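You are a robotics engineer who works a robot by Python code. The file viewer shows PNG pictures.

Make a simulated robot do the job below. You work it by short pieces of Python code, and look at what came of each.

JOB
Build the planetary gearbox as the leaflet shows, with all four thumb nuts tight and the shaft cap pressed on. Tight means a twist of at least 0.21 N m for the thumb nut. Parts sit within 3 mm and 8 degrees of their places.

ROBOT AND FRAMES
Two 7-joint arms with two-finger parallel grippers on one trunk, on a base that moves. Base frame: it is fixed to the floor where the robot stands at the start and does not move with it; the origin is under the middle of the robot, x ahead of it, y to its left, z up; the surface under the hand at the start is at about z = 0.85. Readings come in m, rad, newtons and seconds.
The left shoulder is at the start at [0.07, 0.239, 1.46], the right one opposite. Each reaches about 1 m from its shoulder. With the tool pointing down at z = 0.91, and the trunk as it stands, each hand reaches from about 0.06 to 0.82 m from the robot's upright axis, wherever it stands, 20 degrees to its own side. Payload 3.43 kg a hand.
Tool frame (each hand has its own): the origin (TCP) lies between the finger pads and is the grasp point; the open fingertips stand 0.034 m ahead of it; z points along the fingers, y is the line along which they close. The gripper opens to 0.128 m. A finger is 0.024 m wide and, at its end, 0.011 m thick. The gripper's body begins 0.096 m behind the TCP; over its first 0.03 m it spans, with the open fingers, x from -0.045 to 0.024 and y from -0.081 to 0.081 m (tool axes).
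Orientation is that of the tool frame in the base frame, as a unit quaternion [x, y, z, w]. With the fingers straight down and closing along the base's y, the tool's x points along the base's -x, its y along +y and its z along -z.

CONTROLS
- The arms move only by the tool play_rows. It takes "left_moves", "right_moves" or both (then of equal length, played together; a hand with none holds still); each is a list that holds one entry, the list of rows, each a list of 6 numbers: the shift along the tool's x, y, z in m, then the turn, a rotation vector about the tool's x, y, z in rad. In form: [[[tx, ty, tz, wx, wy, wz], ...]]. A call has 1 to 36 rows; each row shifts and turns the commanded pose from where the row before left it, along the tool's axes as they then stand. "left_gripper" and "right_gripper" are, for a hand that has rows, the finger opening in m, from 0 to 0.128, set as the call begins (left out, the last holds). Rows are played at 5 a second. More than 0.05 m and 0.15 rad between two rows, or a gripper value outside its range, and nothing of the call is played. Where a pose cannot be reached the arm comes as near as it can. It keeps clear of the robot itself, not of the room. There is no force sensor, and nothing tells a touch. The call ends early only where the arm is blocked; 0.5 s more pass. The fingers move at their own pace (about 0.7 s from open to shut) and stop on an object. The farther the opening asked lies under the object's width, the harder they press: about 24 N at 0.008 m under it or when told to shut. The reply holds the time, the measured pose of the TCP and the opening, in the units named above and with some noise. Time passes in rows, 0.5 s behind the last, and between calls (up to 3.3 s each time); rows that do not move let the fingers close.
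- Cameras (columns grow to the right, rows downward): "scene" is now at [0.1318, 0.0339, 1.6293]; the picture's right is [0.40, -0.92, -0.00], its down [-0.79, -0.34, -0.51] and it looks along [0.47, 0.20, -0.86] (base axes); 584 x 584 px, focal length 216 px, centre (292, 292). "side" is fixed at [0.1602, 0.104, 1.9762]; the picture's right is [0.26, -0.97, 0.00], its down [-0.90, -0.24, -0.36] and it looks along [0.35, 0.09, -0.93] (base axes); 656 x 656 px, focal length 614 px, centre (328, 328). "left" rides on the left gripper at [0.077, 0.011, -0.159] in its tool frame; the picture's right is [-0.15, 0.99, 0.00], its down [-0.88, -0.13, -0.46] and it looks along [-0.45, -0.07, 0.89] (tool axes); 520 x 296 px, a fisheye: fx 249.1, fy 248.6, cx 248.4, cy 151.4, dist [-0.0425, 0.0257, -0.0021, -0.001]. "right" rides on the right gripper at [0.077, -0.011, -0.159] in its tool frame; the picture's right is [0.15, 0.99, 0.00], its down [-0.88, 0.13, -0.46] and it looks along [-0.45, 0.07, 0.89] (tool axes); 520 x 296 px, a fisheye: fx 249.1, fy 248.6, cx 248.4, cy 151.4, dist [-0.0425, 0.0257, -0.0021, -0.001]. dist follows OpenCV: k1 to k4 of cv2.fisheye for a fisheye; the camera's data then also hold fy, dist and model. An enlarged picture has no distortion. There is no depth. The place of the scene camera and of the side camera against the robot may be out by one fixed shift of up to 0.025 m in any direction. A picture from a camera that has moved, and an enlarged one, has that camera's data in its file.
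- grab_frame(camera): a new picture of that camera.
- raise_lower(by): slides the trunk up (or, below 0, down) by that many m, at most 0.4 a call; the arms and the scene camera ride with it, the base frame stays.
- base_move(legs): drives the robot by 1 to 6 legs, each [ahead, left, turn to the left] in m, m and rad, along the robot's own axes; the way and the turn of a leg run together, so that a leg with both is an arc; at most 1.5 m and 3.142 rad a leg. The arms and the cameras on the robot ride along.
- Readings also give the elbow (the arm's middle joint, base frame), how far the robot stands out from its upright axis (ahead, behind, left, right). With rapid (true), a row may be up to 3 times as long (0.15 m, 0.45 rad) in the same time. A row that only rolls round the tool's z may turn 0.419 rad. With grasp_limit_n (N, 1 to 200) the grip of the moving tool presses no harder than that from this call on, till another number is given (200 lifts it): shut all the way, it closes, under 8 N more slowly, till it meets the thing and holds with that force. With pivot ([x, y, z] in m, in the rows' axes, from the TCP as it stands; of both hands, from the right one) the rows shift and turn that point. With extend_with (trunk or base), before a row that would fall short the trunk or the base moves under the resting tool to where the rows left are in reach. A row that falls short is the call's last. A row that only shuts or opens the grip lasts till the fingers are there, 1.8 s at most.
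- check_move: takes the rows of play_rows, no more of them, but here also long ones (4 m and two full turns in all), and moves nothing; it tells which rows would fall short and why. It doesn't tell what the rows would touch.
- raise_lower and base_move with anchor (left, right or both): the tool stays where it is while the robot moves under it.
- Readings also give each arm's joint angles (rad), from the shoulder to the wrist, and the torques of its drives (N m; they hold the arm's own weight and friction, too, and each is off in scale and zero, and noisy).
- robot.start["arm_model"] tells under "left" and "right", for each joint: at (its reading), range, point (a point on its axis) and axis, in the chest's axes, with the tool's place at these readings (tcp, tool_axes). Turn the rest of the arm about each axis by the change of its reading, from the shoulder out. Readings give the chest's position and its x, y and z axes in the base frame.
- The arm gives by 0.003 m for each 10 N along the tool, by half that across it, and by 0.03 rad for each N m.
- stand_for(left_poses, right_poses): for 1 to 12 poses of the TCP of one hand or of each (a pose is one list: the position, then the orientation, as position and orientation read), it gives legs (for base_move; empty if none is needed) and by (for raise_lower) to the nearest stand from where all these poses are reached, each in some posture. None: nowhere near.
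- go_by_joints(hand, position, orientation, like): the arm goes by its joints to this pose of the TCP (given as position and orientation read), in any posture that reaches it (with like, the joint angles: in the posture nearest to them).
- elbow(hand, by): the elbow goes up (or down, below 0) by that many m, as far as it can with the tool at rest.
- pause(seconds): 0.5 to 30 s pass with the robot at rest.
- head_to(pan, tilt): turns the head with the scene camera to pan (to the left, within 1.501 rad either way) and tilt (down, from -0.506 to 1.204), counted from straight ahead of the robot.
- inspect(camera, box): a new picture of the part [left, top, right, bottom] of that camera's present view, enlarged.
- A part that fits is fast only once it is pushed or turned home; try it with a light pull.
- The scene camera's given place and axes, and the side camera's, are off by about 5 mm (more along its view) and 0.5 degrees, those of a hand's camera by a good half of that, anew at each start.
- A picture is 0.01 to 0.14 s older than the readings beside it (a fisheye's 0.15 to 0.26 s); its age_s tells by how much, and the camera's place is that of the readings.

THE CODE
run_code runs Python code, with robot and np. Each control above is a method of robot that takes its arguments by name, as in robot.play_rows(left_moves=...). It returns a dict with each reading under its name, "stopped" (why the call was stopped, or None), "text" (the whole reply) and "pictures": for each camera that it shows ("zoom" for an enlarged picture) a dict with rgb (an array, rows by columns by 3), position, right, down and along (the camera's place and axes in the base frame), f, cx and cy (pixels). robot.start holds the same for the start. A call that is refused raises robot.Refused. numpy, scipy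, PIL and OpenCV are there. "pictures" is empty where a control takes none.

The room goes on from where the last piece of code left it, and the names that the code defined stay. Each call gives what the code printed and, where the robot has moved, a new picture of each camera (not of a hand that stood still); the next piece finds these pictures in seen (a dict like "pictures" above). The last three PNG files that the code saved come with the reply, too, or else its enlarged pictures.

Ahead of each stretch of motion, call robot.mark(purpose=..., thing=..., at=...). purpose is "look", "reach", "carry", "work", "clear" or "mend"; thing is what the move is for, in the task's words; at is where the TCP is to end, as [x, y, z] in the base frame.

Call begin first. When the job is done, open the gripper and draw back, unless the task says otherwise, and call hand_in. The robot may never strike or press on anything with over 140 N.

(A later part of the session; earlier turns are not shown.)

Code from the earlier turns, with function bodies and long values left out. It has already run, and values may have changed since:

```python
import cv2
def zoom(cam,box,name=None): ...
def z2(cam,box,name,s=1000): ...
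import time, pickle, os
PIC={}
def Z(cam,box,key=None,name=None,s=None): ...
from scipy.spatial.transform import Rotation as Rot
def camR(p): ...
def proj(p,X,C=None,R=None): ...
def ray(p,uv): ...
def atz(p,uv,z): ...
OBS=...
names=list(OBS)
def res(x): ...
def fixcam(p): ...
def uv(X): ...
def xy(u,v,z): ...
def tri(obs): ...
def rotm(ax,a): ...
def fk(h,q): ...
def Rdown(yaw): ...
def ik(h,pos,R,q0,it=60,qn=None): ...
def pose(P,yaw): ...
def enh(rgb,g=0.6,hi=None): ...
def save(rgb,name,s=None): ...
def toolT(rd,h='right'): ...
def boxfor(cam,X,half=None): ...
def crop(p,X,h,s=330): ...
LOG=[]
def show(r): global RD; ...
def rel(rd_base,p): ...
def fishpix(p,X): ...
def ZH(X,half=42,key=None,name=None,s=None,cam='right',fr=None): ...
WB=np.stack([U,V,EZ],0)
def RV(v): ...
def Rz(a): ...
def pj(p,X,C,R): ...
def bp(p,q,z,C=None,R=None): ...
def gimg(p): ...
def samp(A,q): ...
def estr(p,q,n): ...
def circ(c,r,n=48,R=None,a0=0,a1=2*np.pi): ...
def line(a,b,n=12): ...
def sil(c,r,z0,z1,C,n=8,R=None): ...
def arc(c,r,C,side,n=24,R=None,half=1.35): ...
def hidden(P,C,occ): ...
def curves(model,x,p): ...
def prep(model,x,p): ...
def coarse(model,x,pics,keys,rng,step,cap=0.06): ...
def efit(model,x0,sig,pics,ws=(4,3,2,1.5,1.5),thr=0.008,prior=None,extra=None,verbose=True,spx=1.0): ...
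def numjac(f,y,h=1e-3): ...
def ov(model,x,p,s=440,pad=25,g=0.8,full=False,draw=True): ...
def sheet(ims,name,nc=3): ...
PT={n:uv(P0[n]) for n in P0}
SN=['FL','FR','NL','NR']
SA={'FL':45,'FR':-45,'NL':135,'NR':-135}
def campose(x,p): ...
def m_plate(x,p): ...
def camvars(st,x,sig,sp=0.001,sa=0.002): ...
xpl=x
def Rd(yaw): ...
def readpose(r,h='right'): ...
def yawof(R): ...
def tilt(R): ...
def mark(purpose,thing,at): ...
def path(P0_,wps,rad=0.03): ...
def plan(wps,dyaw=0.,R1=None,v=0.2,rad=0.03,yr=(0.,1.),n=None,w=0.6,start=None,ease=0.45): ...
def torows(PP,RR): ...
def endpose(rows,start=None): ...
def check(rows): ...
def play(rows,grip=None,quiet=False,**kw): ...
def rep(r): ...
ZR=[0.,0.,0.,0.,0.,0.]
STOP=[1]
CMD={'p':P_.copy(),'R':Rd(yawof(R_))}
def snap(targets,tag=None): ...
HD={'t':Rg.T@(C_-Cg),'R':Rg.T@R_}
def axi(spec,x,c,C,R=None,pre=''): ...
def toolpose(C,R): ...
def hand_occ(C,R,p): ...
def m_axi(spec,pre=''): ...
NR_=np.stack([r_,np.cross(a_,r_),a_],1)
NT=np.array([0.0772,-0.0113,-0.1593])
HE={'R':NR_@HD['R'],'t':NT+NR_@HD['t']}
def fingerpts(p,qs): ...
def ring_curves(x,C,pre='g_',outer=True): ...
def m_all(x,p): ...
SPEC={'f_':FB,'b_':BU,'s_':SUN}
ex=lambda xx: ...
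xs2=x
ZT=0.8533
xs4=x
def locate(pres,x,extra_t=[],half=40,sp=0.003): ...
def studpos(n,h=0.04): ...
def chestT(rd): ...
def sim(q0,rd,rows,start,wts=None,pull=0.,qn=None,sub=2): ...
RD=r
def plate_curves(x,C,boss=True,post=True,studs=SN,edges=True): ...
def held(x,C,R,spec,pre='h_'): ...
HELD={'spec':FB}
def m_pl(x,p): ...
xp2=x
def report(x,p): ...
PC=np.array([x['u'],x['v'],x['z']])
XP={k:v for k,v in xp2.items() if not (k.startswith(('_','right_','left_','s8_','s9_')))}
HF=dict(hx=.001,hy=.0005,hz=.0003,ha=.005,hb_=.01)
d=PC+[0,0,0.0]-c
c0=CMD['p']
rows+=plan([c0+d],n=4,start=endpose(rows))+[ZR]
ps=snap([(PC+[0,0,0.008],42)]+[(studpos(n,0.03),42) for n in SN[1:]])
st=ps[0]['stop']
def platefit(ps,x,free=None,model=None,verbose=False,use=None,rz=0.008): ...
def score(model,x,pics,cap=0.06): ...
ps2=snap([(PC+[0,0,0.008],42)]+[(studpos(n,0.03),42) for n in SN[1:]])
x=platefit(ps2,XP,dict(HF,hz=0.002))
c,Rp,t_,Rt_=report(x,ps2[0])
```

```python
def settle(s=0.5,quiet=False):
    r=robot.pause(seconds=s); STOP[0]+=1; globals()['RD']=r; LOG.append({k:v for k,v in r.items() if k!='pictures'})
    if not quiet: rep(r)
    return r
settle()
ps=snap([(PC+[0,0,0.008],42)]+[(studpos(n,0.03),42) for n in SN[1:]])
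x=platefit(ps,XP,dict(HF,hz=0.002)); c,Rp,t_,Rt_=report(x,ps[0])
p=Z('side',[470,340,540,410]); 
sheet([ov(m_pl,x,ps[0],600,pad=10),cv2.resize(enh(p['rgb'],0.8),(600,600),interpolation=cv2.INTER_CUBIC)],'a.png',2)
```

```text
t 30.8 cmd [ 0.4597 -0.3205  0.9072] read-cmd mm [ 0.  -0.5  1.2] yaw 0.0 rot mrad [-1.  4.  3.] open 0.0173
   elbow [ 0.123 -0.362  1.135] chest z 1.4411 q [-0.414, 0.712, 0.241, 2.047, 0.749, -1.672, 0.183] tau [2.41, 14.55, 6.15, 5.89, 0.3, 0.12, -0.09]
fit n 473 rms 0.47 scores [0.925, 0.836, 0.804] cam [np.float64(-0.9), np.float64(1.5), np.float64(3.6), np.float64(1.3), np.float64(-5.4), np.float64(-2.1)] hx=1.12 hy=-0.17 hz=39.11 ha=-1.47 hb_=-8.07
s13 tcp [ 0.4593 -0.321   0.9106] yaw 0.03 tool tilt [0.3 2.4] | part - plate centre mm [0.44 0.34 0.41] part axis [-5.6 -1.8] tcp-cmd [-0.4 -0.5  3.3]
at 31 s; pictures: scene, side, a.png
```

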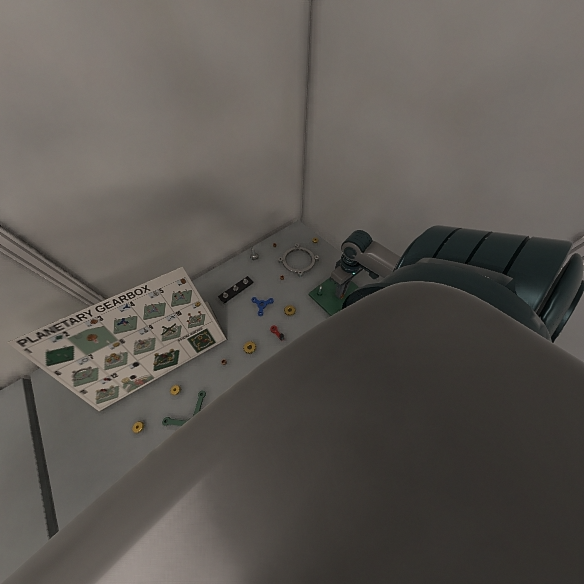

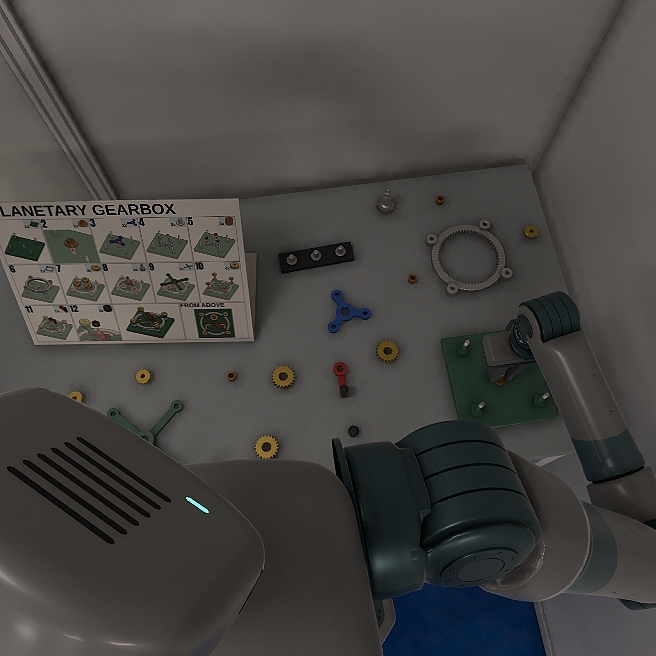

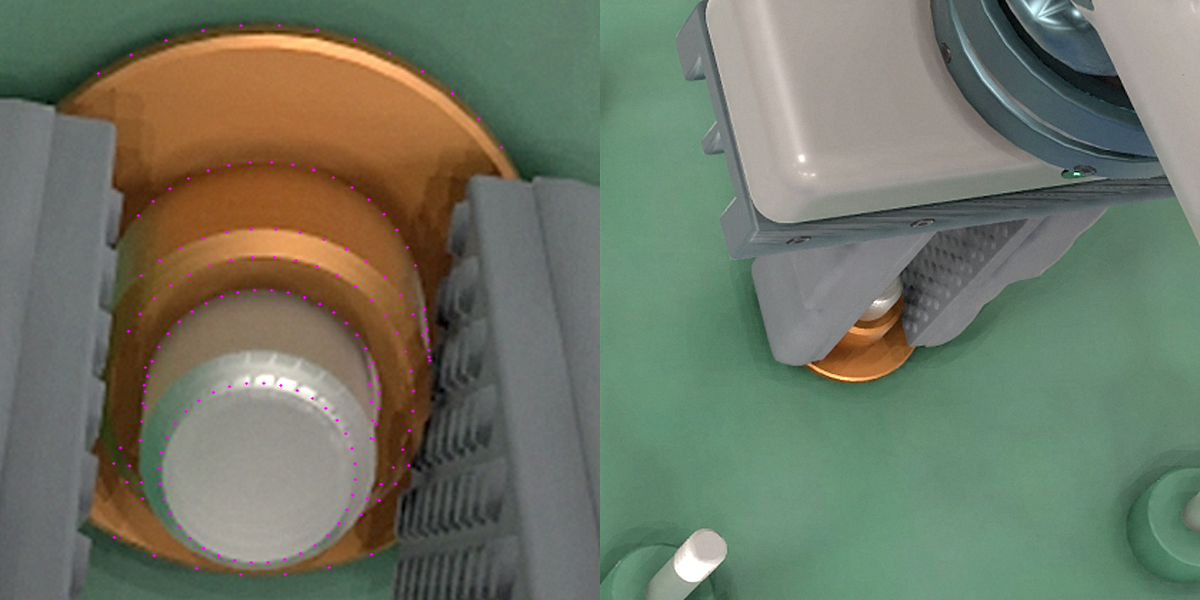

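```python
BIAS={'p':np.array([-0.0006,-0.001,0.0006]),'R':Rt_@CMD['R'].T}
def snap(targets,tag=None):
    fr=dict(robot.grab_frame(camera='right')['pictures']['right']); out=[]; st='s%d'%STOP[0]
    Rt=BIAS['R']@CMD['R']; Cc=CMD['p']+BIAS['p']+Rt@HE['t']; Rc=Rt@HE['R']
    g=dict(fr); Rg=WB.T@Rc; g.update(position=WB.T@Cc,right=Rg[:,0],down=Rg[:,1],along=Rg[:,2])
    for i,(X,half) in enumerate(targets):
        p=ZH(WB.T@np.asarray(X,float),half,fr=g); p['stop']=st
        p['Cg']=WB@p['position']; p['Rg']=WB@camR(p); p['Ct']=Cc; p['Rt']=Rc; p['open']=RD['right_opening']; p['cmd']=(CMD['p'].copy(),CMD['R'].copy())
        p['key']='%s_%d%s'%(st,i,tag or ''); PIC[p['key']]=p; out.append(p)
    return out
def car_curves(x,c0,R,C,pre='c_',holes=(0,1,2),hub=True):
    cs,occ=axi([('c','rh','h',56)]+([('c','rb','h')] if hub else [])+[('o','rh',0,'h')],x,c0,C,R,pre)
    for k in range(3):
        a=k*2*np.pi/3; c=c0+R@(x[pre+'R']*np.array([np.cos(a),np.sin(a),0]))
        a_,b_=axi([('c','re','h')]+([('c','ri','h',32)] if k in holes else [])+[('o','re',0,'h')],x,c,C,R,pre); cs+=a_;occ+=b_
    return cs,occ
def m_car(x,p):
    C,R=campose(x,p); cs,occ=car_curves(x,np.array([x['c_u'],x['c_v'],x['c_z']]),Rz(x['c_yaw']),C); return C,R,cs,occ+hand_occ(C,R,p)
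xc=dict(c_u=PT['car'][0],c_v=PT['car'][1],c_z=ZT,c_yaw=np.radians(16),c_R=0.039,c_h=0.009,c_rh=0.0175,c_rb=0.0098,c_re=0.0105,c_ri=0.0047)
p=PIC['r1_car']; p['Cg']=WB@p['position']; p['Rg']=WB@camR(p); p['Ct']=p['Cg']+p['Rg']@HD['t']; p['Rt']=p['Rg']@HD['R']
sig={}; camvars('right1',xc,sig,0.003,0.003)
xc=coarse(m_car,xc,[p],['right1_x','right1_y','right1_z'],[.006,.006,.004],[.0004,.0004,.001])
sheet([ov(m_car,xc,PIC[k],650,pad=10) for k in ('r1_car','side0_car')],'a.png')
```

```text
at 31 s; pictures: a.png
```

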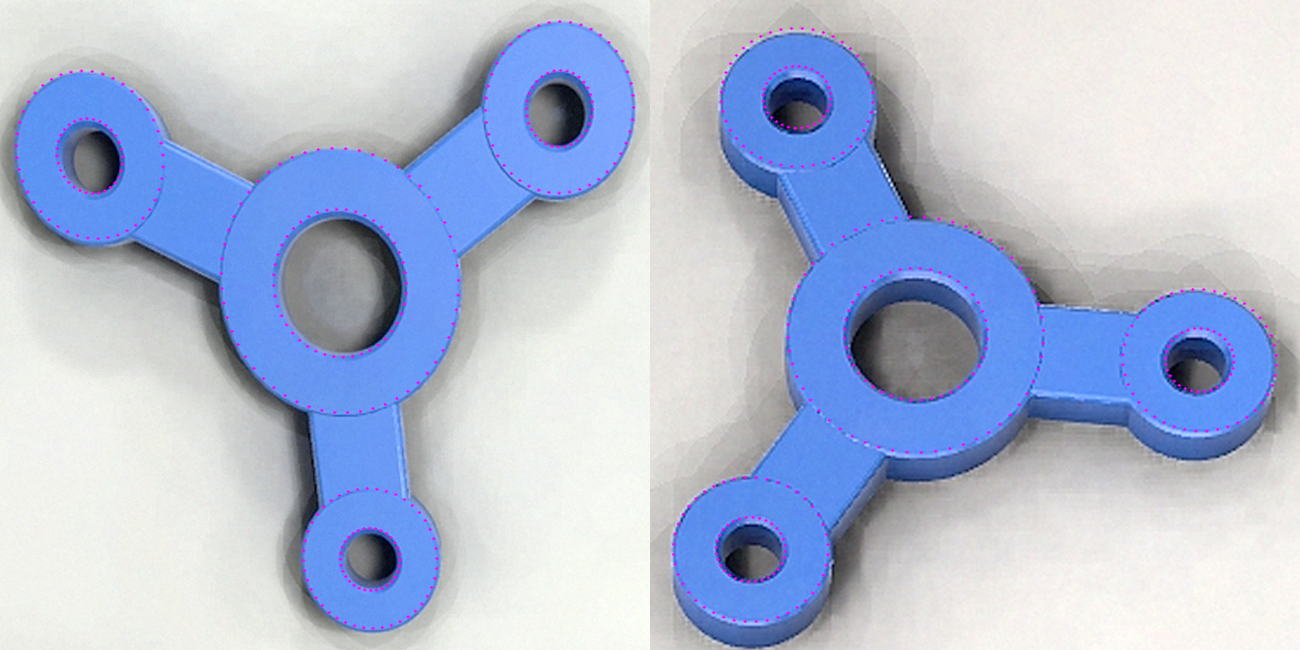

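```python
def m_car2(x,p):
    C,R,cs,occ=m_car(x,p); c0=np.array([x['c_u'],x['c_v'],x['c_z']])
    if p['cam']!='right':
        for k in range(3):
            a=x['c_yaw']+k*2*np.pi/3; cs.append(arc(c0+x['c_R']*np.array([np.cos(a),np.sin(a),0]),x['c_re']+0.0003,C,'near',12,half=0.9))
    return C,R,cs,occ
x0=dict(xc); [x0.__setitem__('right1_'+a,0.) for a in 'xyz']
sig.update(c_u=.001,c_v=.001,c_z=.001,c_yaw=.02,c_R=.0002,c_h=.001,c_rh=.0005,c_rb=.0005,c_re=.0005,c_ri=.0005)
xc=efit(m_car2,xc,sig,[PIC[k] for k in ('r1_car','side0_car','scene0_car','l0_mid')],prior=x0)
def predict(rows,verbose=True):
    q,E=sim(RD['right_joint angles'],RD,rows,(CMD['p'],CMD['R']))
    if verbose: print('rows',len(rows),'elbow min v %.3f min z %.3f end'%(E[:,1].min(),E[:,2].min()),E[-1].round(3),'q',q.round(2))
    return q,E
def go(rows,grip=None,wait=True,**kw):
    q,E=predict(rows)
    assert E[:,1].min()>-0.455, 'elbow too near the wall'
    t=robot.check_move(right_moves=[rows[:36]])['text']
    assert 'every row is in reach' in t, t
    r=play(rows,grip,quiet=wait,**kw)
    if wait: r=settle()
    return r
a_=xc['c_yaw']-2*np.pi/3; yaw_g=a_+np.pi/2
cg=np.array([xc['c_u'],xc['c_v'],0])+0.016*np.array([np.cos(a_),np.sin(a_),0]); print(np.degrees(yaw_g),cg)
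mark('clear','flanged bushing',CMD['p']+[0,0,0.065])
r=play([ZR],grip=0.03,quiet=True)
mark('reach','carrier',cg+[0,0,ZT+0.036])
c0=CMD['p']
rows=plan([c0+[0,0,0.075],cg+[0,0,0.985],cg+[0,0,0.925]],dyaw=yaw_g-yawof(CMD['R']),v=0.22,rad=[0.025,0.07],yr=(0.15,0.85))
r=go(rows,grip=0.084)
ps=snap([([xc['c_u'],xc['c_v'],0.86],62)])
sheet([ov(m_car,xc,ps[0],800,full=True)],'a.png')
```

```text
n 1341 rms 0.39 right1_x=-0.27(0.80) right1_y=-3.39(0.77) right1_z=1.44(0.31) right1_a=-2.46(2.58) right1_b=2.49(2.68) right1_c=-2.20(0.99) c_u=630.80(0.07) c_v=-63.46(0.03) c_z=853.89(0.22) c_yaw=279.27(0.77) c_R=38.60(0.03) c_h=7.83(0.18) c_rh=17.74(0.03) c_rb=9.03(0.04) c_re=10.84(0.02) c_ri=4.08(0.02)
-13.999275095183203 [ 0.6269 -0.079   0.    ]
rows 11 elbow min v -0.379 min z 1.082 end [ 0.349 -0.261  1.082] q [ 0.28  0.51 -0.47  1.9   0.61 -1.89  0.88]
t 35.1 cmd [ 0.6269 -0.079   0.925 ] read-cmd mm [-1.1 -2.  -0.5] yaw -14.0 rot mrad [-2.  1.  0.] open 0.0844
   elbow [ 0.39  -0.321  1.141] chest z 1.4387 q [0.445, 0.703, -0.791, 1.92, 0.803, -1.7, 1.117] tau [15.51, 10.37, 7.78, 6.24, -0.01, -0.13, -0.12]
at 35 s; pictures: scene, right, side, a.png
```

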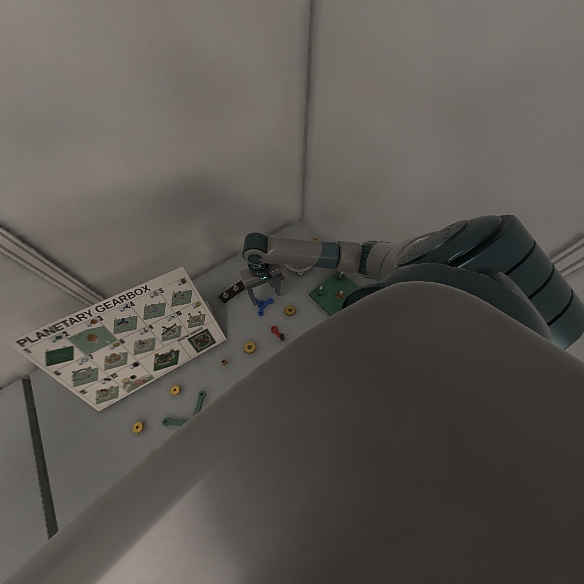

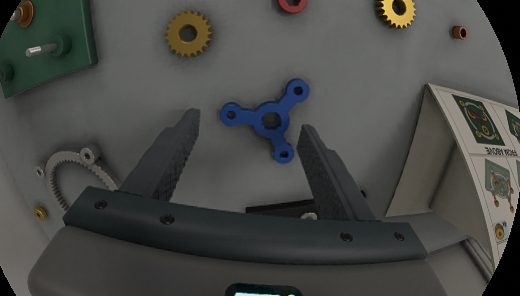

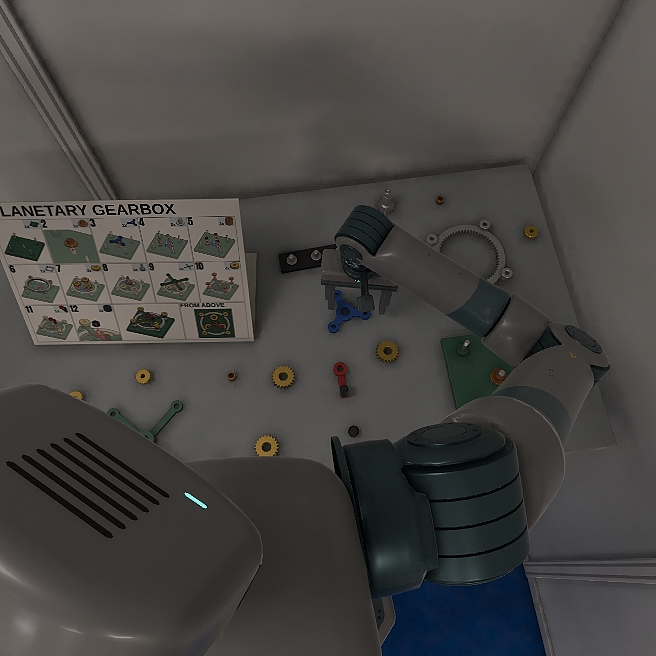

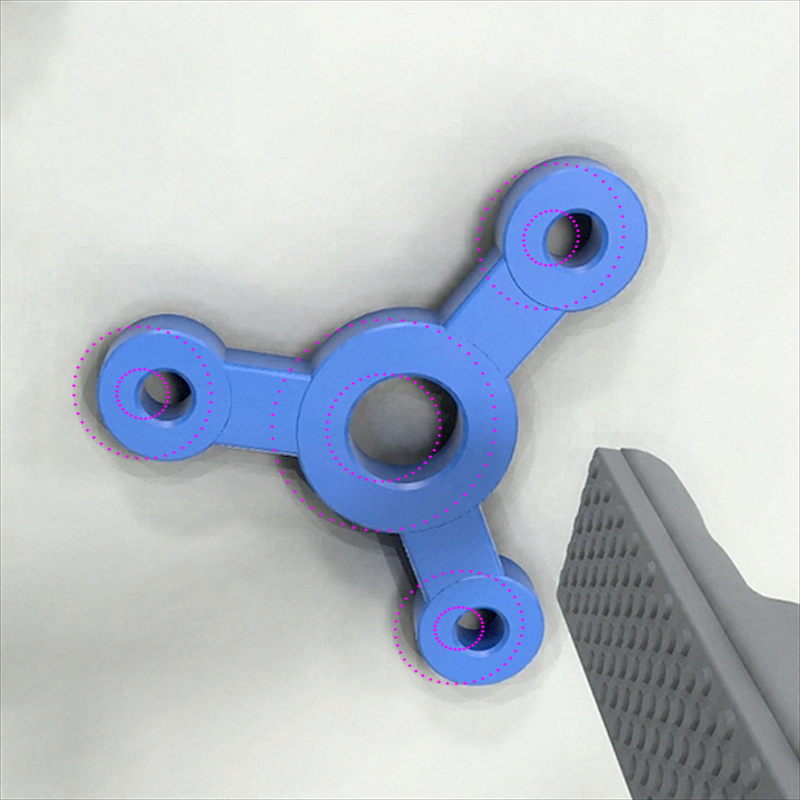

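```python
ps+=snap([(studpos('FL',0.03),36),(PC+[0,0,0.01],30),(PT['rgNL'],30)],'b')
XW=dict(XP); XW.update({k:v for k,v in xs2.items() if k[:2] in('g_','b_','s_','f_') or k=='zt'}); XW.update({k:v for k,v in xc.items() if k.startswith('c_')}); XW['b_rt']=0.0074
def m_w(x,p):
    C,R=campose(x,p); cs=[];occ=hand_occ(C,R,p)
    for pre in p['see']:
        if pre=='g_': a,b=ring_curves(x,C)
        elif pre=='c_': a,b=car_curves(x,np.array([x['c_u'],x['c_v'],x['c_z']]),Rz(x['c_yaw']),C)
        elif pre=='P': a,b=plate_curves(x,C,**p.get('pk',{}))
        elif pre=='H':
            c,Rp=held(x,C,R,None); a,b=HELD['fn'](x,c,Rp,C)
        elif callable(SPEC[pre]): a,b=SPEC[pre](x,C)
        else: a,b=axi(SPEC[pre],x,[x[pre+'u'],x[pre+'v'],x.get(pre+'z',x['zt'])],C,None,pre)
        cs+=a;occ+=b
    return C,R,cs,occ
for p,see in zip(ps,[['c_'],['P'],['P'],['g_']]): p['see']=see
ps[2]['pk']=dict(edges=False)
x=platefit(ps,XW,model=m_w,use=ps[:1],rz=0.004); x15=x
sheet([ov(m_w,x,p,600,pad=10) for p in ps],'a.png',2)
ST=[]
def addstop(x,p): C,R=campose(x,p); ST.append((p['stop'],C,R,WB@p['position'],WB@camR(p),p.get('cmd')))
addstop(x15,ps[0]); addstop(xs2,PIC['s2_0']); addstop(xs4,PIC['s4_0b']); addstop(xp2,PIC['s9_0']); addstop(xp2,PIC['s8_0']); addstop(xpl,PIC['r0_base']); addstop(xc,PIC['r1_car'])
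for key in ('s13_0',):
    P_=[PIC[key[:-1]+str(i)] for i in range(4)]; addstop(platefit(P_,XP,HF),P_[0])
P_=[PIC['s6_%d'%i] for i in range(5)]; addstop(platefit(P_[1:],xs2,model=m_all,use=P_[1:]),P_[1])
for s_ in ST: print(s_[0],s_[1],((s_[1]-s_[3])*1e3).round(1),(Rot.from_matrix(s_[2]@s_[4].T).as_rotvec()*1e3).round(1), None if s_[5] is None else ((toolpose(s_[1],s_[2])[0]-s_[5][0])*1e3).round(1))
```

```text
fit n 971 rms 0.46 scores [0.955, 0.955, 0.955] cam [np.float64(-1.6), np.float64(-2.1), np.float64(0.4), np.float64(-5.9), np.float64(-3.0), np.float64(-2.7)] 
fit n 472 rms 0.47 scores [0.925, 0.836, 0.804] cam [np.float64(-0.9), np.float64(1.5), np.float64(3.6), np.float64(1.3), np.float64(-5.4), np.float64(-2.1)] hx=1.12 hy=-0.18 hz=39.11 ha=-1.43 hb_=-8.06
fit n 352 rms 0.43 scores [0.905, 0.905, 0.898] cam [np.float64(-5.5), np.float64(1.0), np.float64(3.8), np.float64(-4.0), np.float64(4.5), np.float64(-2.7)] 
s16 [ 0.5473 -0.0753  1.0843] [-1.2 -2.9  0.5] [-8.   0.3 -0.5] [-1.8 -4.2  1.2]
s2 [ 0.7544 -0.4645  1.0999] [-3.1  0.   1. ] [-7.6  4.2  0.6] [-5.7 -1.3  1.2]
s4 [ 0.7599 -0.4618  1.0502] [-4.5  1.2  1.2] [-5.7  1.4  1.2] [-6.3  0.2  1.1]
s9 [ 0.3843 -0.3367  1.1067] [-1.9 -0.3  1.6] [-2.6 -4.5 -0.9] [-0.7 -2.   0.7]
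s8 [ 0.3844 -0.337   1.1063] [-0.9 -0.7  0.9] [-3.4 -2.3  0.8] [-0.8 -2.7  0.2]
right [ 0.3585 -0.3979  1.1581] [-1.2 -0.2 -1. ] [-3.8  1.9  3. ] None
right1 [ 0.6233 -0.0418  1.158 ] [-0.2 -4.3  0.3] [-6.7  2.6  0.8] None
s13 [ 0.3825 -0.3333  1.0689] [-0.9  0.6  2.4] [-2.9 -5.2  0.9] [-0.4 -0.5  3.3]
s6 [ 0.7799 -0.4125  1.0516] [-5.4  0.2  2.6] [-8.2  4.7  0.2] [-4.9 -0.8  2. ]
at 35 s; pictures: a.png
```

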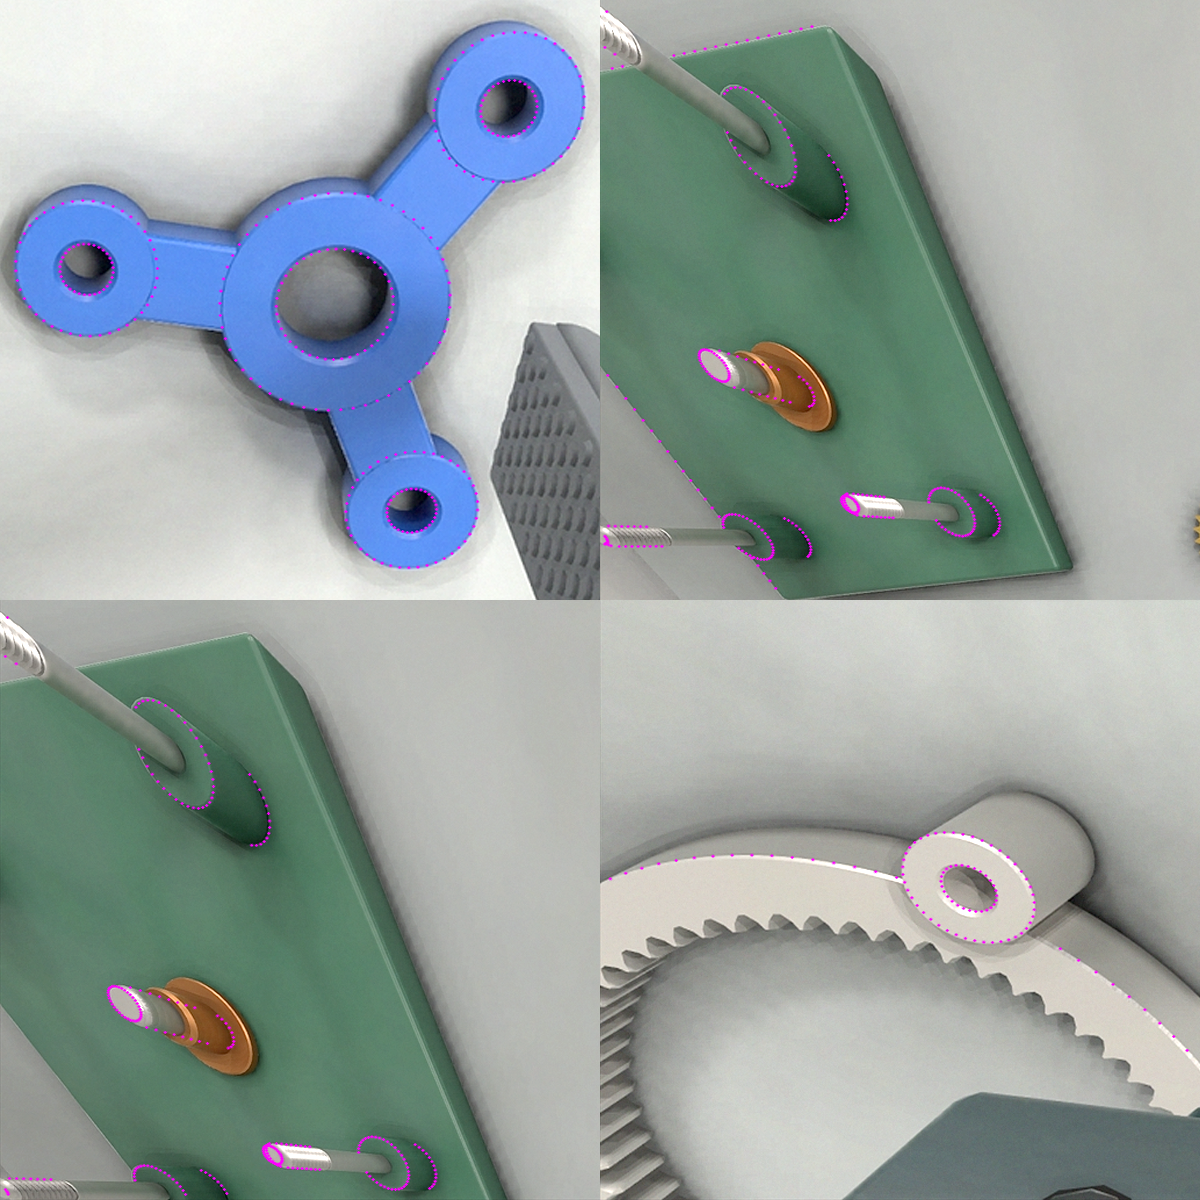

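```python
src4=r'''
def match(model,x,p,w,thr=0.008):
    c=prep(model,x,p)
    if c is None or c[2].sum()==0: return None
    q,n,ok=c; idx=np.where(ok)[0]; s=np.arange(-w-0.5,w+0.51,0.25)
    Q=q[idx,None]+s[None,:,None]*n[idx,None]; E=estr(p,Q,np.broadcast_to(n[idx,None],Q.shape))
    pk=(E[:,1:-1]>=E[:,:-2])&(E[:,1:-1]>E[:,2:]); Sc=np.where(pk,E[:,1:-1]*np.exp(-0.5*(s[1:-1]/w)**2),0)
    j=Sc.argmax(1)+1; r_=np.arange(len(idx)); good=Sc.max(1)>thr
    if good.sum()==0: return None
    a,b,c_=E[r_,j-1],E[r_,j],E[r_,j+1]; off=s[j]+0.25*np.clip(0.5*(a-c_)/(a-2*b+c_-1e-9),-1,1)
    e=q[idx]+off[:,None]*n[idx]
    return idx[good],e[good],n[idx][good],np.minimum(1,np.sqrt(b[good]/0.04))
class Spy(dict):
    def __init__(s,*a): super().__init__(*a); s.used=set()
    def __getitem__(s,k): s.used.add(k); return super().__getitem__(k)
    def get(s,k,d=None): s.used.add(k); return super().get(k,d)
def efit(model,x0,sig,pics,ws=(4,3,2,1.5,1.5),thr=0.008,prior=None,extra=None,verbose=True,spx=1.0,inner=2):
    x=dict(x0); keys=list(sig); sg=np.array([sig[k] for k in keys]); prior=prior or x0; xp=np.array([prior[k] for k in keys]); ki={k:i for i,k in enumerate(keys)}; N=len(keys)
    dep=[]
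    for p in pics:
        s=Spy(x); curves(model,s,p); dep.append([k for k in keys if k in s.used])
    for w in ws:
        blocks=[]; npt=0
        for p,dk in zip(pics,dep):
            m=match(model,x,p,w,thr)
            if m is None: continue
            idx,e,n,wt=m
            def f(xx):
                C,R,P,T,_=curves(model,xx,p); return ((pj(p,P[idx],C,R)-e)*n).sum(1)
            r0=f(x); J=np.zeros((len(idx),N))
            for k in dk:
                xx=dict(x); xx[k]+=1e-5; J[:,ki[k]]=(f(xx)-r0)/1e-5*sig[k]
            blocks.append((r0,J,wt)); npt+=len(idx)
        if not blocks: x['_n']=0;x['_rms']=9;x['_sd']={}; return x
        r0=np.concatenate([b[0] for b in blocks]); J=np.vstack([b[1] for b in blocks]); wt=np.concatenate([b[2] for b in blocks])
        y=(np.array([x[k] for k in keys])-xp)/sg; He=np.eye(N); ge=y.copy()
        if extra:
            s=Spy(x); e0=np.asarray(extra(s)); Je=np.zeros((len(e0),N))
            for k in keys:
                if k in s.used: xx=dict(x); xx[k]+=1e-6; Je[:,ki[k]]=(np.asarray(extra(xx))-e0)/1e-6*sig[k]
            He=He+Je.T@Je; ge=ge+Je.T@e0
        d=np.zeros(N)
        for it in range(8):
            r=r0+J@d; sc=max(0.6,w*0.5*0.6**it); W=wt**2/(1+(r/sc)**2)/spx**2
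            H=(J.T*W)@J+He; d=-np.linalg.solve(H,(J.T*W)@r0+ge)
        for k,v in zip(keys,xp+(y+d)*sg): x[k]=float(v)
    sd=np.sqrt(np.diag(np.linalg.inv(H)))*sg; r=r0+J@d
    x['_sd']=dict(zip(keys,sd)); x['_n']=npt; x['_rms']=float(np.sqrt(np.mean(wt**2*0.36*np.log1p((r/0.6)**2))))
    if verbose: print('n',npt,'rms %.2f'%x['_rms'],' '.join('%s=%.2f(%.2f)'%(k,x[k]*1e3,s*1e3) for k,s in zip(keys,sd) if verbose is True or k.startswith(verbose)))
    return x
'''
exec(src4)
t0=time.time()
# picture set with what each shows
GP=[]
def use(key,see,**pk):
    p=PIC[key]; p['see']=see; p['pk']=pk; GP.append(p)
for k_ in ['r0_base','l0_rf','side0_FL','side0_FR','side0_NL','side0_NR','s0_base','r0_c']: use(k_,['P'])
for s_ in ('s8','s9'):
    for i in range(1,5): use('%s_%d'%(s_,i),['P'])
for i in range(1,4): use('s13_%d'%i,['P'],post=False); use('s10_%d'%i,['P'],post=False)
for n,pre in [('fb','f_'),('ring','g_'),('bu1','b_'),('sun','s_'),('car','c_')]:
    for c_ in('side','scene'): use(c_+'0_'+n,[pre])
use('r1_car',['c_']); use('r1_ring',['g_','c_']); use('l0_mid',['c_'])
for key,see in [('s2_0','f_'),('s2_2','g_'),('s2_0b','g_'),('s2_1b','g_'),('s2_2b','b_'),('s2_3b','s_'),('s6_1','g_'),('s6_2','g_'),('s6_3','b_'),('s6_4','s_'),('s16_0','c_'),('s16_2b','g_')]: use(key,[see])
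use('s16_0b',['P'],post=False); 
p=PIC['r1_ring']; p['Ct']=PIC['r1_car']['Ct']; p['Rt']=PIC['r1_car']['Rt']
poses={s_[0]:(s_[1],s_[2]) for s_ in ST}
P_=[PIC['s10_%d'%i] for i in range(4)]; y=platefit(P_,XP,HF); poses['s10']=campose(y,P_[0])
poses['left']=campose(xp2,PIC['l0_rf']); poses['side']=(PIC['side0_FL']['Ct'],PIC['side0_FL']['Rt']); poses['scene']=campose(xs2,PIC['scene0_fb'])
S=1.01; O=np.array([0.33,-0.42,1.10]); sc=lambda X:O+(np.asarray(X)-O)*S
x=dict(XW); sig={}
for k_ in list(x):
    if k_.startswith('_'): del x[k_]; continue
    b=k_.split('_')[-1]
    if k_ in('u','v','z') or (b in('u','v','z') and '_' in k_): i='uvz'.index(b); x[k_]=O[i]+(x[k_]-O[i])*S
    elif k_=='zt': x[k_]=O[2]+(x[k_]-O[2])*S
    elif b not in('yaw','') and k_!='ha': x[k_]*=S
x['g_Rs']=x['Rs']
import inspect as _i
def ring_curves(x,C,pre='g_',outer=True,pose=None):
    if pose is None: R=RV([x.get(pre+'ta',0),x.get(pre+'tb',0),0])@Rz(x[pre+'yaw']); c0=np.array([x[pre+'u'],x[pre+'v'],x[pre+'z']])
    else: c0,R=pose
    cs=[];occ=[]
    for k in range(4):
        a=np.pi/4+k*np.pi/2; c=c0+R@(x['Rs']*np.array([np.cos(a),np.sin(a),0]))
        a_,b_=axi([('c','re','he'),('c','rh','he',28),('o','re2',0,'he')],x,c,C,R,pre); cs+=a_;occ+=b_
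        if outer: cs.append(circ(c0+R@[0,0,x[pre+'hr']],x[pre+'ro'],26,R,a+0.17,a+np.pi/2-0.17))
    return cs,occ
first={}
for p in GP: first.setdefault(p['stop'],p)
for st,p in first.items():
    camvars(st,x,sig,0.02,0.02); C,R=poses[st]
    for a,v in zip('xyz',sc(C)-p['Ct']): x[st+'_'+a]=v
    for a,v in zip('abc',Rot.from_matrix(R@p['Rt'].T).as_rotvec()): x[st+'_'+a]=v
for k_ in x:
    if k_ not in sig and not k_.startswith('h_') and k_ not in('hx','hy','hz','ha','hb_','g_re2','g_Rs','de','s_h2'): sig[k_]=0.02 if k_.endswith('yaw') or k_.split('_')[-1] in('u','v','z','zt') else 0.001
for a in 'abc': x['D_'+a]=0.; sig['D_'+a]=0.005
FC=HE['R'].T@(np.array([0,0,0.034])-HE['t']); FN=NR_.T@(np.array([0,0,0.034])-NT)
def ex(xx):
    out=[(xx['g_z']-xx['zt'])/1e-5,(xx['c_z']-xx['zt'])/1e-5]
    for st,p in first.items():
        if p['cam']!='right': continue
        C,R=campose(xx,p); Cg=WB@p['position']; Rg=WB@camR(p); k=2 if st in('s10','s8','s2') else 1
        out+=list((C+R@FC-Cg-Rg@FN)/0.0008/k)+list(Rot.from_matrix(R@(Rg@RV([xx['D_a'],xx['D_b'],xx['D_c']])).T).as_rotvec()/0.0015)
    return out
xg=efit(m_w,x,sig,GP,ws=(2.5,2,1.5,1.5),extra=ex,verbose=False,spx=2.0)
print(time.time()-t0,xg['_n'],xg['_rms'])
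print(' '.join('%s=%.2f'%(k,xg[k]*1e3) for k in sig))
print(np.array(ex(xg)[2:]).reshape(-1,6).round(1),[st for st,p in first.items() if p['cam']=='right'])
```

```text
fit n 534 rms 0.41 scores [0.905, 0.905, 0.905] cam [-0.4, 0.7, 4.1, 2.7, -3.8, -2.9] hx=1.22 hy=-0.18 hz=39.09 ha=-1.33 hb_=-6.99
15.971137762069702 9482 0.3907887103384329
right_x=-1.18 right_y=-1.34 right_z=-1.03 right_a=-3.06 right_b=0.07 right_c=-1.01 left_x=0.50 left_y=3.00 left_z=0.94 left_a=5.00 left_b=-0.64 left_c=3.03 side_x=-6.83 side_y=-0.24 side_z=6.26 side_a=2.10 side_b=-3.14 side_c=4.97 scene_x=-6.39 scene_y=0.14 scene_z=2.10 scene_a=1.61 scene_b=-3.32 scene_c=4.70 s8_x=-0.34 s8_y=-0.85 s8_z=-0.65 s8_a=0.38 s8_b=-2.13 s8_c=2.17 s9_x=-1.23 s9_y=-0.39 s9_z=0.07 s9_a=0.89 s9_b=-3.60 s9_c=0.61 s13_x=-0.16 s13_y=0.50 s13_z=0.29 s13_a=0.65 s13_b=-3.93 s13_c=2.19 s10_x=0.31 s10_y=-0.11 s10_z=1.20 s10_a=1.43 s10_b=-2.82 s10_c=1.35 right1_x=0.03 right1_y=-0.26 right1_z=0.60 right1_a=-1.21 right1_b=-2.56 right1_c=1.83 s2_x=2.15 s2_y=-0.48 s2_z=-0.71 s2_a=-1.83 s2_b=-1.64 s2_c=2.17 s6_x=-0.90 s6_y=0.31 s6_z=0.15 s6_a=-0.19 s6_b=-1.90 s6_c=2.54 s16_x=-0.82 s16_y=0.12 s16_z=-2.17 s16_a=-3.55 s16_b=-4.86 s16_c=2.73 u=459.01 v=-322.19 z=865.22 yaw=3.83 Rs=81.96 hs=56.92 rst=2.96 rs=3.94 hb=15.13 rb=10.67 rb0=10.61 hp=25.73 rpt=4.95 rp=5.92 hs2=55.04 hw=89.54 f_u=842.28 f_v=-451.80 f_rf=16.01 f_hf=2.49 f_rt=7.98 f_ri=6.17 f_h=14.47 f_rb=9.01 f_hc=13.06 zt=848.19 g_u=714.62 g_v=-324.21 g_z=848.19 g_yaw=153.49 g_re=10.87 g_rh=4.42 g_he=17.24 g_hr=11.65 g_ro=73.87 b_u=856.17 b_v=-296.08 b_rt=7.97 b_ri=5.18 b_h=13.71 b_rb=7.82 s_u=859.89 s_v=-180.99 s_rt=3.98 s_h=64.67 s_r1=3.93 s_r2=7.92 s_r3=11.79 s_h3=14.33 s_h4=17.50 c_u=632.79 c_v=-60.19 c_z=848.19 c_yaw=283.66 c_R=39.09 c_h=8.88 c_rh=17.97 c_rb=9.16 c_re=10.98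 c_ri=4.15 D_a=-1.63 D_b=-2.09 D_c=-6.31
[[-1.  -0.6 -1.8 -0.3  0.9 -0.5]
 [ 0.  -0.4 -0.3  0.4  0.3  0.3]
 [-0.7 -0.2  0.4  0.7 -0.7 -0.7]
 [ 0.7  1.   0.8  0.6 -0.9  0.3]
 [ 0.5  0.2  0.9  1.1 -0.2 -0.2]
 [ 0.6 -0.4  1.  -0.8 -0.   0.1]
 [ 0.8 -0.3 -0.3 -1.1  0.6  0.3]
 [-0.7  0.6  0.4 -0.   0.4  0.6]
 [ 0.4 -0.1 -0.8 -0.6 -0.3  0.1]] ['right', 's8', 's9', 's13', 's10', 'right1', 's2', 's6', 's16']
at 35 s; pictures: none, as the robot has not moved
```

```python
HD['R']=RV([xg['D_a'],xg['D_b'],xg['D_c']]); HE['R']=NR_@HD['R']; HE['t']=np.array([0,0,0.034])-HE['R']@FC; HD['t']=NR_.T@(HE['t']-NT); print(HE['t'])
FIX={c_:campose(xg,first[c_]) for c_ in ('side','scene','left')}
for st,p in first.items():
    if p['cam']=='right':
        C,R=campose(xg,p); t,Rt=toolpose(C,R); print(st,'tip above table %.1f'%(1e3*((t+Rt@[0,0,.034])[2]-xg['zt'])),(tilt(Rt)*1e3).round(1),None if 'cmd' not in p else (((t-p['cmd'][0])*1e3).round(1),(Rot.from_matrix(Rt@p['cmd'][1].T).as_rotvec()*1e3).round(1)))
POSE={st:campose(xg,p) for st,p in first.items()}
for k_,p in PIC.items():
    if p.get('stop') in POSE and (p['cam']!='scene' or np.allclose(p['position'],first['scene']['position'])): p['Ct'],p['Rt']=POSE[p['stop']]; p['stop']='fixed'
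XW={k:v for k,v in xg.items() if not k.startswith(('_','D_')+tuple(s+'_' for s in first))}
XW.update(Rs=0.082,c_R=0.039,b_rt=0.0075)
ZT=XW['zt']; PC=np.array([XW['u'],XW['v'],XW['z']])
def studpos(n,h=0.04):
    a=np.radians(SA[n])+XW['yaw']; return PC+[0.082*np.cos(a),0.082*np.sin(a),h]
def tri2(obs):
    A=np.zeros((3,3));b=np.zeros(3)
    for key,u_,v_ in obs:
        p=PIC[key]; d=p['Rt']@[(u_-p['cx'])/p['f'],(v_-p['cy'])/p['f'],1]; d/=np.linalg.norm(d); M=(np.eye(3)-np.outer(d,d))*(p['f']/np.linalg.norm(p['Ct']-PC))**2; A+=M;b+=M@p['Ct']
    return np.linalg.solve(A,b)
for n in names: PT[n]=tri2(OBS[n]); print(n,PT[n].round(4),round((PT[n][2]-ZT)*1e3,1),end=' | ')
def ZS(X,half=30,name=None):
    C,R=FIX['side']; q=pj(dict(f=613.7,cx=328,cy=328),np.asarray(X,float),C,R); p=Z('side',[q[0]-half,q[1]-half,q[0]+half,q[1]+half]); p['Ct'],p['Rt']=C,R; p['stop']='fixed'; return p
```

```text
[ 0.0776 -0.0123 -0.1579]
right tip above table 116.1 [-0.8  1.8] None
s8 tip above table 63.1 [2.1 5. ] (array([-0.3, -3.5, -2.7]), array([2.1, 5. , 3.3]))
s9 tip above table 63.6 [3.8 4.3] (array([-0.1, -2.8, -2.2]), array([3.8, 4.3, 3.8]))
s13 tip above table 25.0 [-0.2  6.5] (array([ 0.2, -1.3, -0. ]), array([-0.2,  6.5,  3.1]))
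s10 tip above table 54.8 [1.3 5.9] (array([-0.2, -1.7, -0. ]), array([1.3, 5.9, 2.8]))
right1 tip above table 116.7 [-2.2  3.2] None
s2 tip above table 56.7 [-2.9  4.4] (array([-0.6, -1.9, -1.1]), array([-2.9,  4.4,  3.4]))
s6 tip above table 7.4 [1.9 6.2] (array([ 0.7, -0.6, -1.1]), array([1.9, 6.2, 4.5]))
s16 tip above table 41.6 [-2.4 -0. ] (array([-0.5, -1.3, -1.2]), array([-2.4, -0. ,  1.6]))
FL [ 0.5169 -0.2637  0.9207] 72.6 | FR [ 0.5178 -0.38    0.9197] 71.5 | NL [ 0.4009 -0.2642  0.9211] 72.9 | NR [ 0.4013 -0.3805  0.9201] 71.9 | C [ 0.4592 -0.3225  0.89  ] 41.8 | pl1 [ 0.5403 -0.1278  0.8597] 11.5 | pl2 [0.5179 0.0746 0.8601] 11.9 | pl3 [0.391  0.1194 0.8613] 13.1 | bu3 [0.5331 0.1703 0.8617] 13.6 | bu2 [ 0.6835 -0.2034  0.8619] 13.7 | bu1 [ 0.8575 -0.2965  0.861 ] 12.8 | fb [ 0.8424 -0.4518  0.8625] 14.3 | nut1 [ 0.7534 -0.464   0.863 ] 14.8 | nut2 [0.3665 0.2131 0.8618] 13.6 | nut3 [0.5541 0.3337 0.8634] 15.2 | nut4 [0.5297 0.4595 0.8623] 14.1 | rgNL [ 0.6486 -0.2759  0.8662] 18.0 | rgNR [ 0.6664 -0.3901  0.8664] 18.2 | rgFL [ 0.7629 -0.2577  0.8669] 18.7 | rgFR [ 0.7812 -0.3725  0.8662] 18.0 | car [ 0.6333 -0.0604  0.857 ] 8.8 | carF [ 0.6702 -0.049   0.8583] 10.1 | carR [ 0.6233 -0.0979  0.858 ] 9.8 | carN [ 0.6045 -0.033   0.8579] 9.7 | pin1 [ 0.7624 -0.0702  0.8785] 30.3 | pin2 [ 0.7605 -0.0204  0.877 ] 28.8 | pin3 [0.7576 0.0295 0.8773] 29.1 | sun [ 0.8615 -0.1815  0.9117] 63.6 | crank [ 0.518  -0.0331  0.8596] 11.4 | knob [ 0.4715 -0.033   0.8856] 37.4 | cap [ 0.3982 -0.04    0.8617] 13.5 | sp [0.4331 0.335  0.8658] 17.6 | spFL [0.4928 0.393  0.8538] 5.6 | spFR [0.4902 0.2758 0.8566] 8.4 | spNR [0.3742 0.2776 0.857 ] 8.8 |
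at 35 s; pictures: none, as the robot has not moved
```

```python
BIAS={'p':np.array([-0.0003,-0.0015,-0.0015]),'R':RV([0.001,0.004,0.003])}
def tipof(x,p): t,Rt=toolpose(*campose(x,p)); return t+Rt@[0,0,0.034],Rt
tip,Rt_=tipof(XW,PIC['s16_0'])
a_=XW['c_yaw']-2*np.pi/3; tg=np.array([XW['c_u'],XW['c_v'],ZT+0.0015])+0.016*np.array([np.cos(a_),np.sin(a_),0]); d=tg-tip; dy=a_+np.pi/2-yawof(Rt_); print(d,dy)
def down(d,dyaw=0.,frac=0.45,v=0.08,R1=None):
    c0=CMD['p']; return plan([c0+[d[0],d[1],d[2]*frac],c0+d],dyaw=dyaw,R1=R1,v=v,rad=abs(d[2])*0.25,yr=(0,0.6),n=max(3,int(np.ceil(np.linalg.norm(d)/v*5*1.3))))
r=go(down(d,dy))
ps=snap([([XW['c_u'],XW['c_v'],0.855],62)]); ps[0]['see']=['c_']
x=platefit(ps,XW,model=m_w,use=ps,rz=0.002); tip,Rt_=tipof(x,ps[0]); print('tip-target',(tip-tg)*1e3)
sheet([ov(m_w,x,ps[0],800,full=True)],'a.png')
```

```text
[ 0.0026  0.0046 -0.0401] 0.0028255441507170076
rows 4 elbow min v -0.321 min z 1.128 end [ 0.383 -0.312  1.128] q [ 0.42  0.67 -0.82  1.83  0.75 -1.62  1.08]
t 36.9 cmd [ 0.6295 -0.0744  0.8849] read-cmd mm [ 0.7 -0.6 -0.6] yaw -13.8 rot mrad [-3. -1. -2.] open 0.0844
   elbow [ 0.381 -0.314  1.13 ] chest z 1.4387 q [0.417, 0.672, -0.815, 1.829, 0.752, -1.621, 1.079] tau [15.34, 10.4, 7.84, 6.53, 0.0, -0.13, -0.06]
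fit n 323 rms 0.38 scores [0.938, 0.938, 0.938] cam [0.0, -0.2, 0.2, -2.2, -1.2, -4.2] 
tip-target [ 0.3743 -1.0866  0.0185]
at 37 s; pictures: scene, right, side, a.png
```

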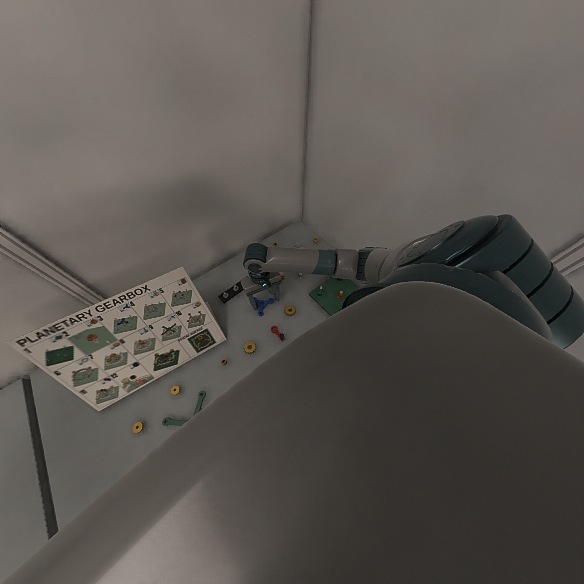

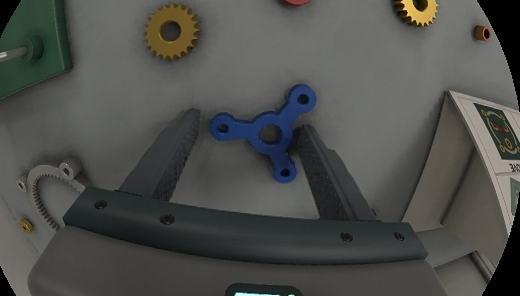

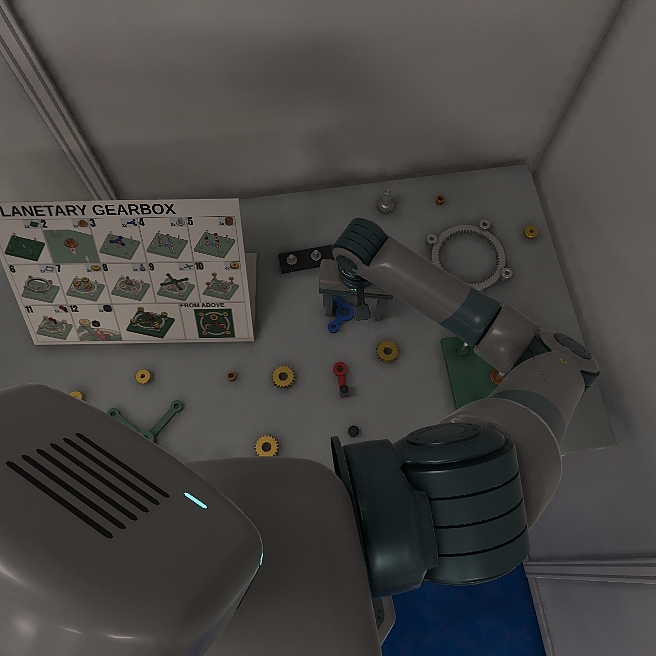

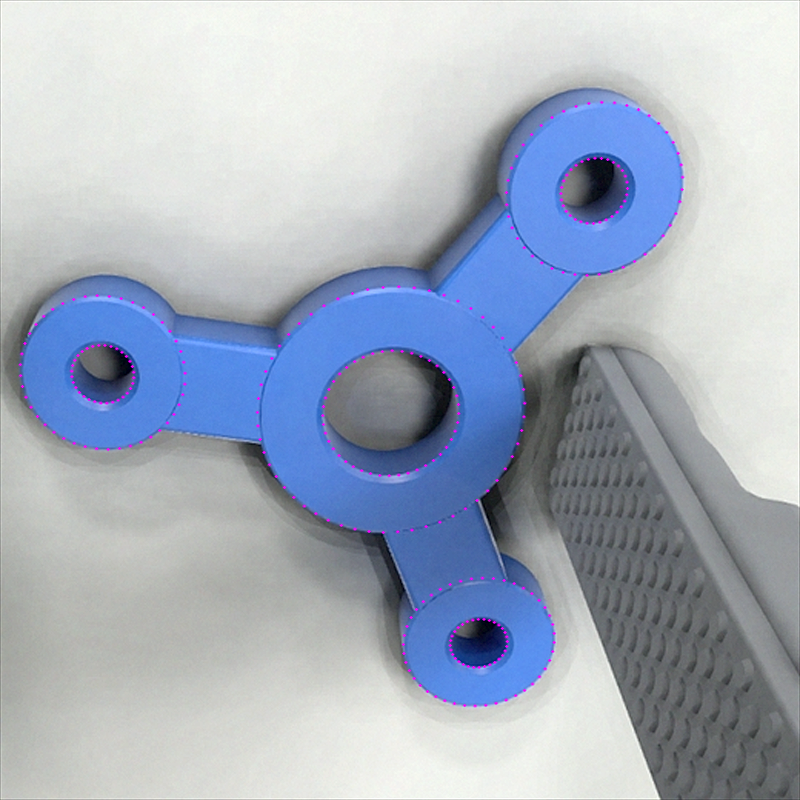

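```python
def car_curves(x,c0,R,C,pre='c_',holes=(0,1,2),hub=True):
    cs,occ=axi([('c','rh',('h',-0.0003),56)]+([('c','rb',('h',-0.0009)),('c',('rb',0.0009),'h')] if hub else [])+[('o','rh',0,('h',-0.0003))],x,c0,C,R,pre)
    for k in range(3):
        a=k*2*np.pi/3; c=c0+R@(x[pre+'R']*np.array([np.cos(a),np.sin(a),0]))
        a_,b_=axi([('c','re',('h',-0.0003))]+([('c','ri',('h',-0.0009),28),('c',('ri',0.0009),'h',28)] if k in holes else [])+[('o','re',0,('h',-0.0003))],x,c,C,R,pre); cs+=a_;occ+=b_
    return cs,[(o[0],o[1],o[2]-0.0004,o[3],o[4]-0.0012) for o in occ]
r=play([ZR],grip=0.0,grasp_limit_n=7)
HELD['fn']=lambda x,c,Rp,C: car_curves(x,c,Rp,C)
def inhand(x,p,c,Rp):
    t,Rt=toolpose(*campose(x,p)); h=Rt.T@(c-t); M=Rt.T@Rp
    # M = RV([ha,hb,0]) @ diag(-1,1,-1) @ Rz(hyaw)
    z=-M[:,2]; rv=np.cross([0,0,1.],z); M2=np.diag([-1.,1,-1])@RV(rv).T@M
    return dict(hx=h[0],hy=h[1],hz=h[2],ha=rv[0],hb_=rv[1],hyaw=np.arctan2(M2[1,0],M2[0,0]))
IH=inhand(x,ps[0],np.array([XW['c_u'],XW['c_v'],ZT]),Rz(XW['c_yaw'])); print(IH)
ps=snap([([XW['c_u'],XW['c_v'],0.855],62)]); ps[0]['see']=['H']
y=dict(XW,**IH); y=coarse(m_w,y,ps,['hx','hy'],[.003,.003],[.0003,.0003])
y=efit(m_w,y,dict(hx=.002,hy=.002,hz=.001,ha=.01,hb_=.01,hyaw=.03,c_rb=.0003,c_ri=.0003,c_rh=.0002,c_re=.0002),ps)
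sheet([ov(m_w,y,ps[0],800,full=True)],'a.png')
```

```text
t 38.6 cmd [ 0.6295 -0.0744  0.8849] read-cmd mm [ 1.  -0.5 -0.9] yaw -13.8 rot mrad [-1.  3. -2.] open 0.0672
   elbow [ 0.381 -0.314  1.13 ] chest z 1.4387 q [0.419, 0.67, -0.817, 1.826, 0.754, -1.623, 1.079] tau [15.84, 9.51, 7.66, 6.14, 0.06, -0.17, -0.13]
{'hx': np.float64(0.0006645727483451071), 'hy': np.float64(0.016967414910818917), 'hz': np.float64(0.03548964165676795), 'ha': np.float64(-0.001793212071165485), 'hb_': np.float64(-0.0023948347931419312), 'hyaw': np.float64(0.5263322646931324)}
n 405 rms 0.36 hx=0.36(0.06) hy=16.02(0.03) hz=34.44(0.12) ha=-6.21(2.93) hb_=-2.86(2.33) hyaw=531.02(0.98) c_rb=9.13(0.03) c_ri=4.12(0.02) c_rh=17.91(0.04) c_re=10.91(0.02)
at 39 s; pictures: scene, right, side, a.png
```

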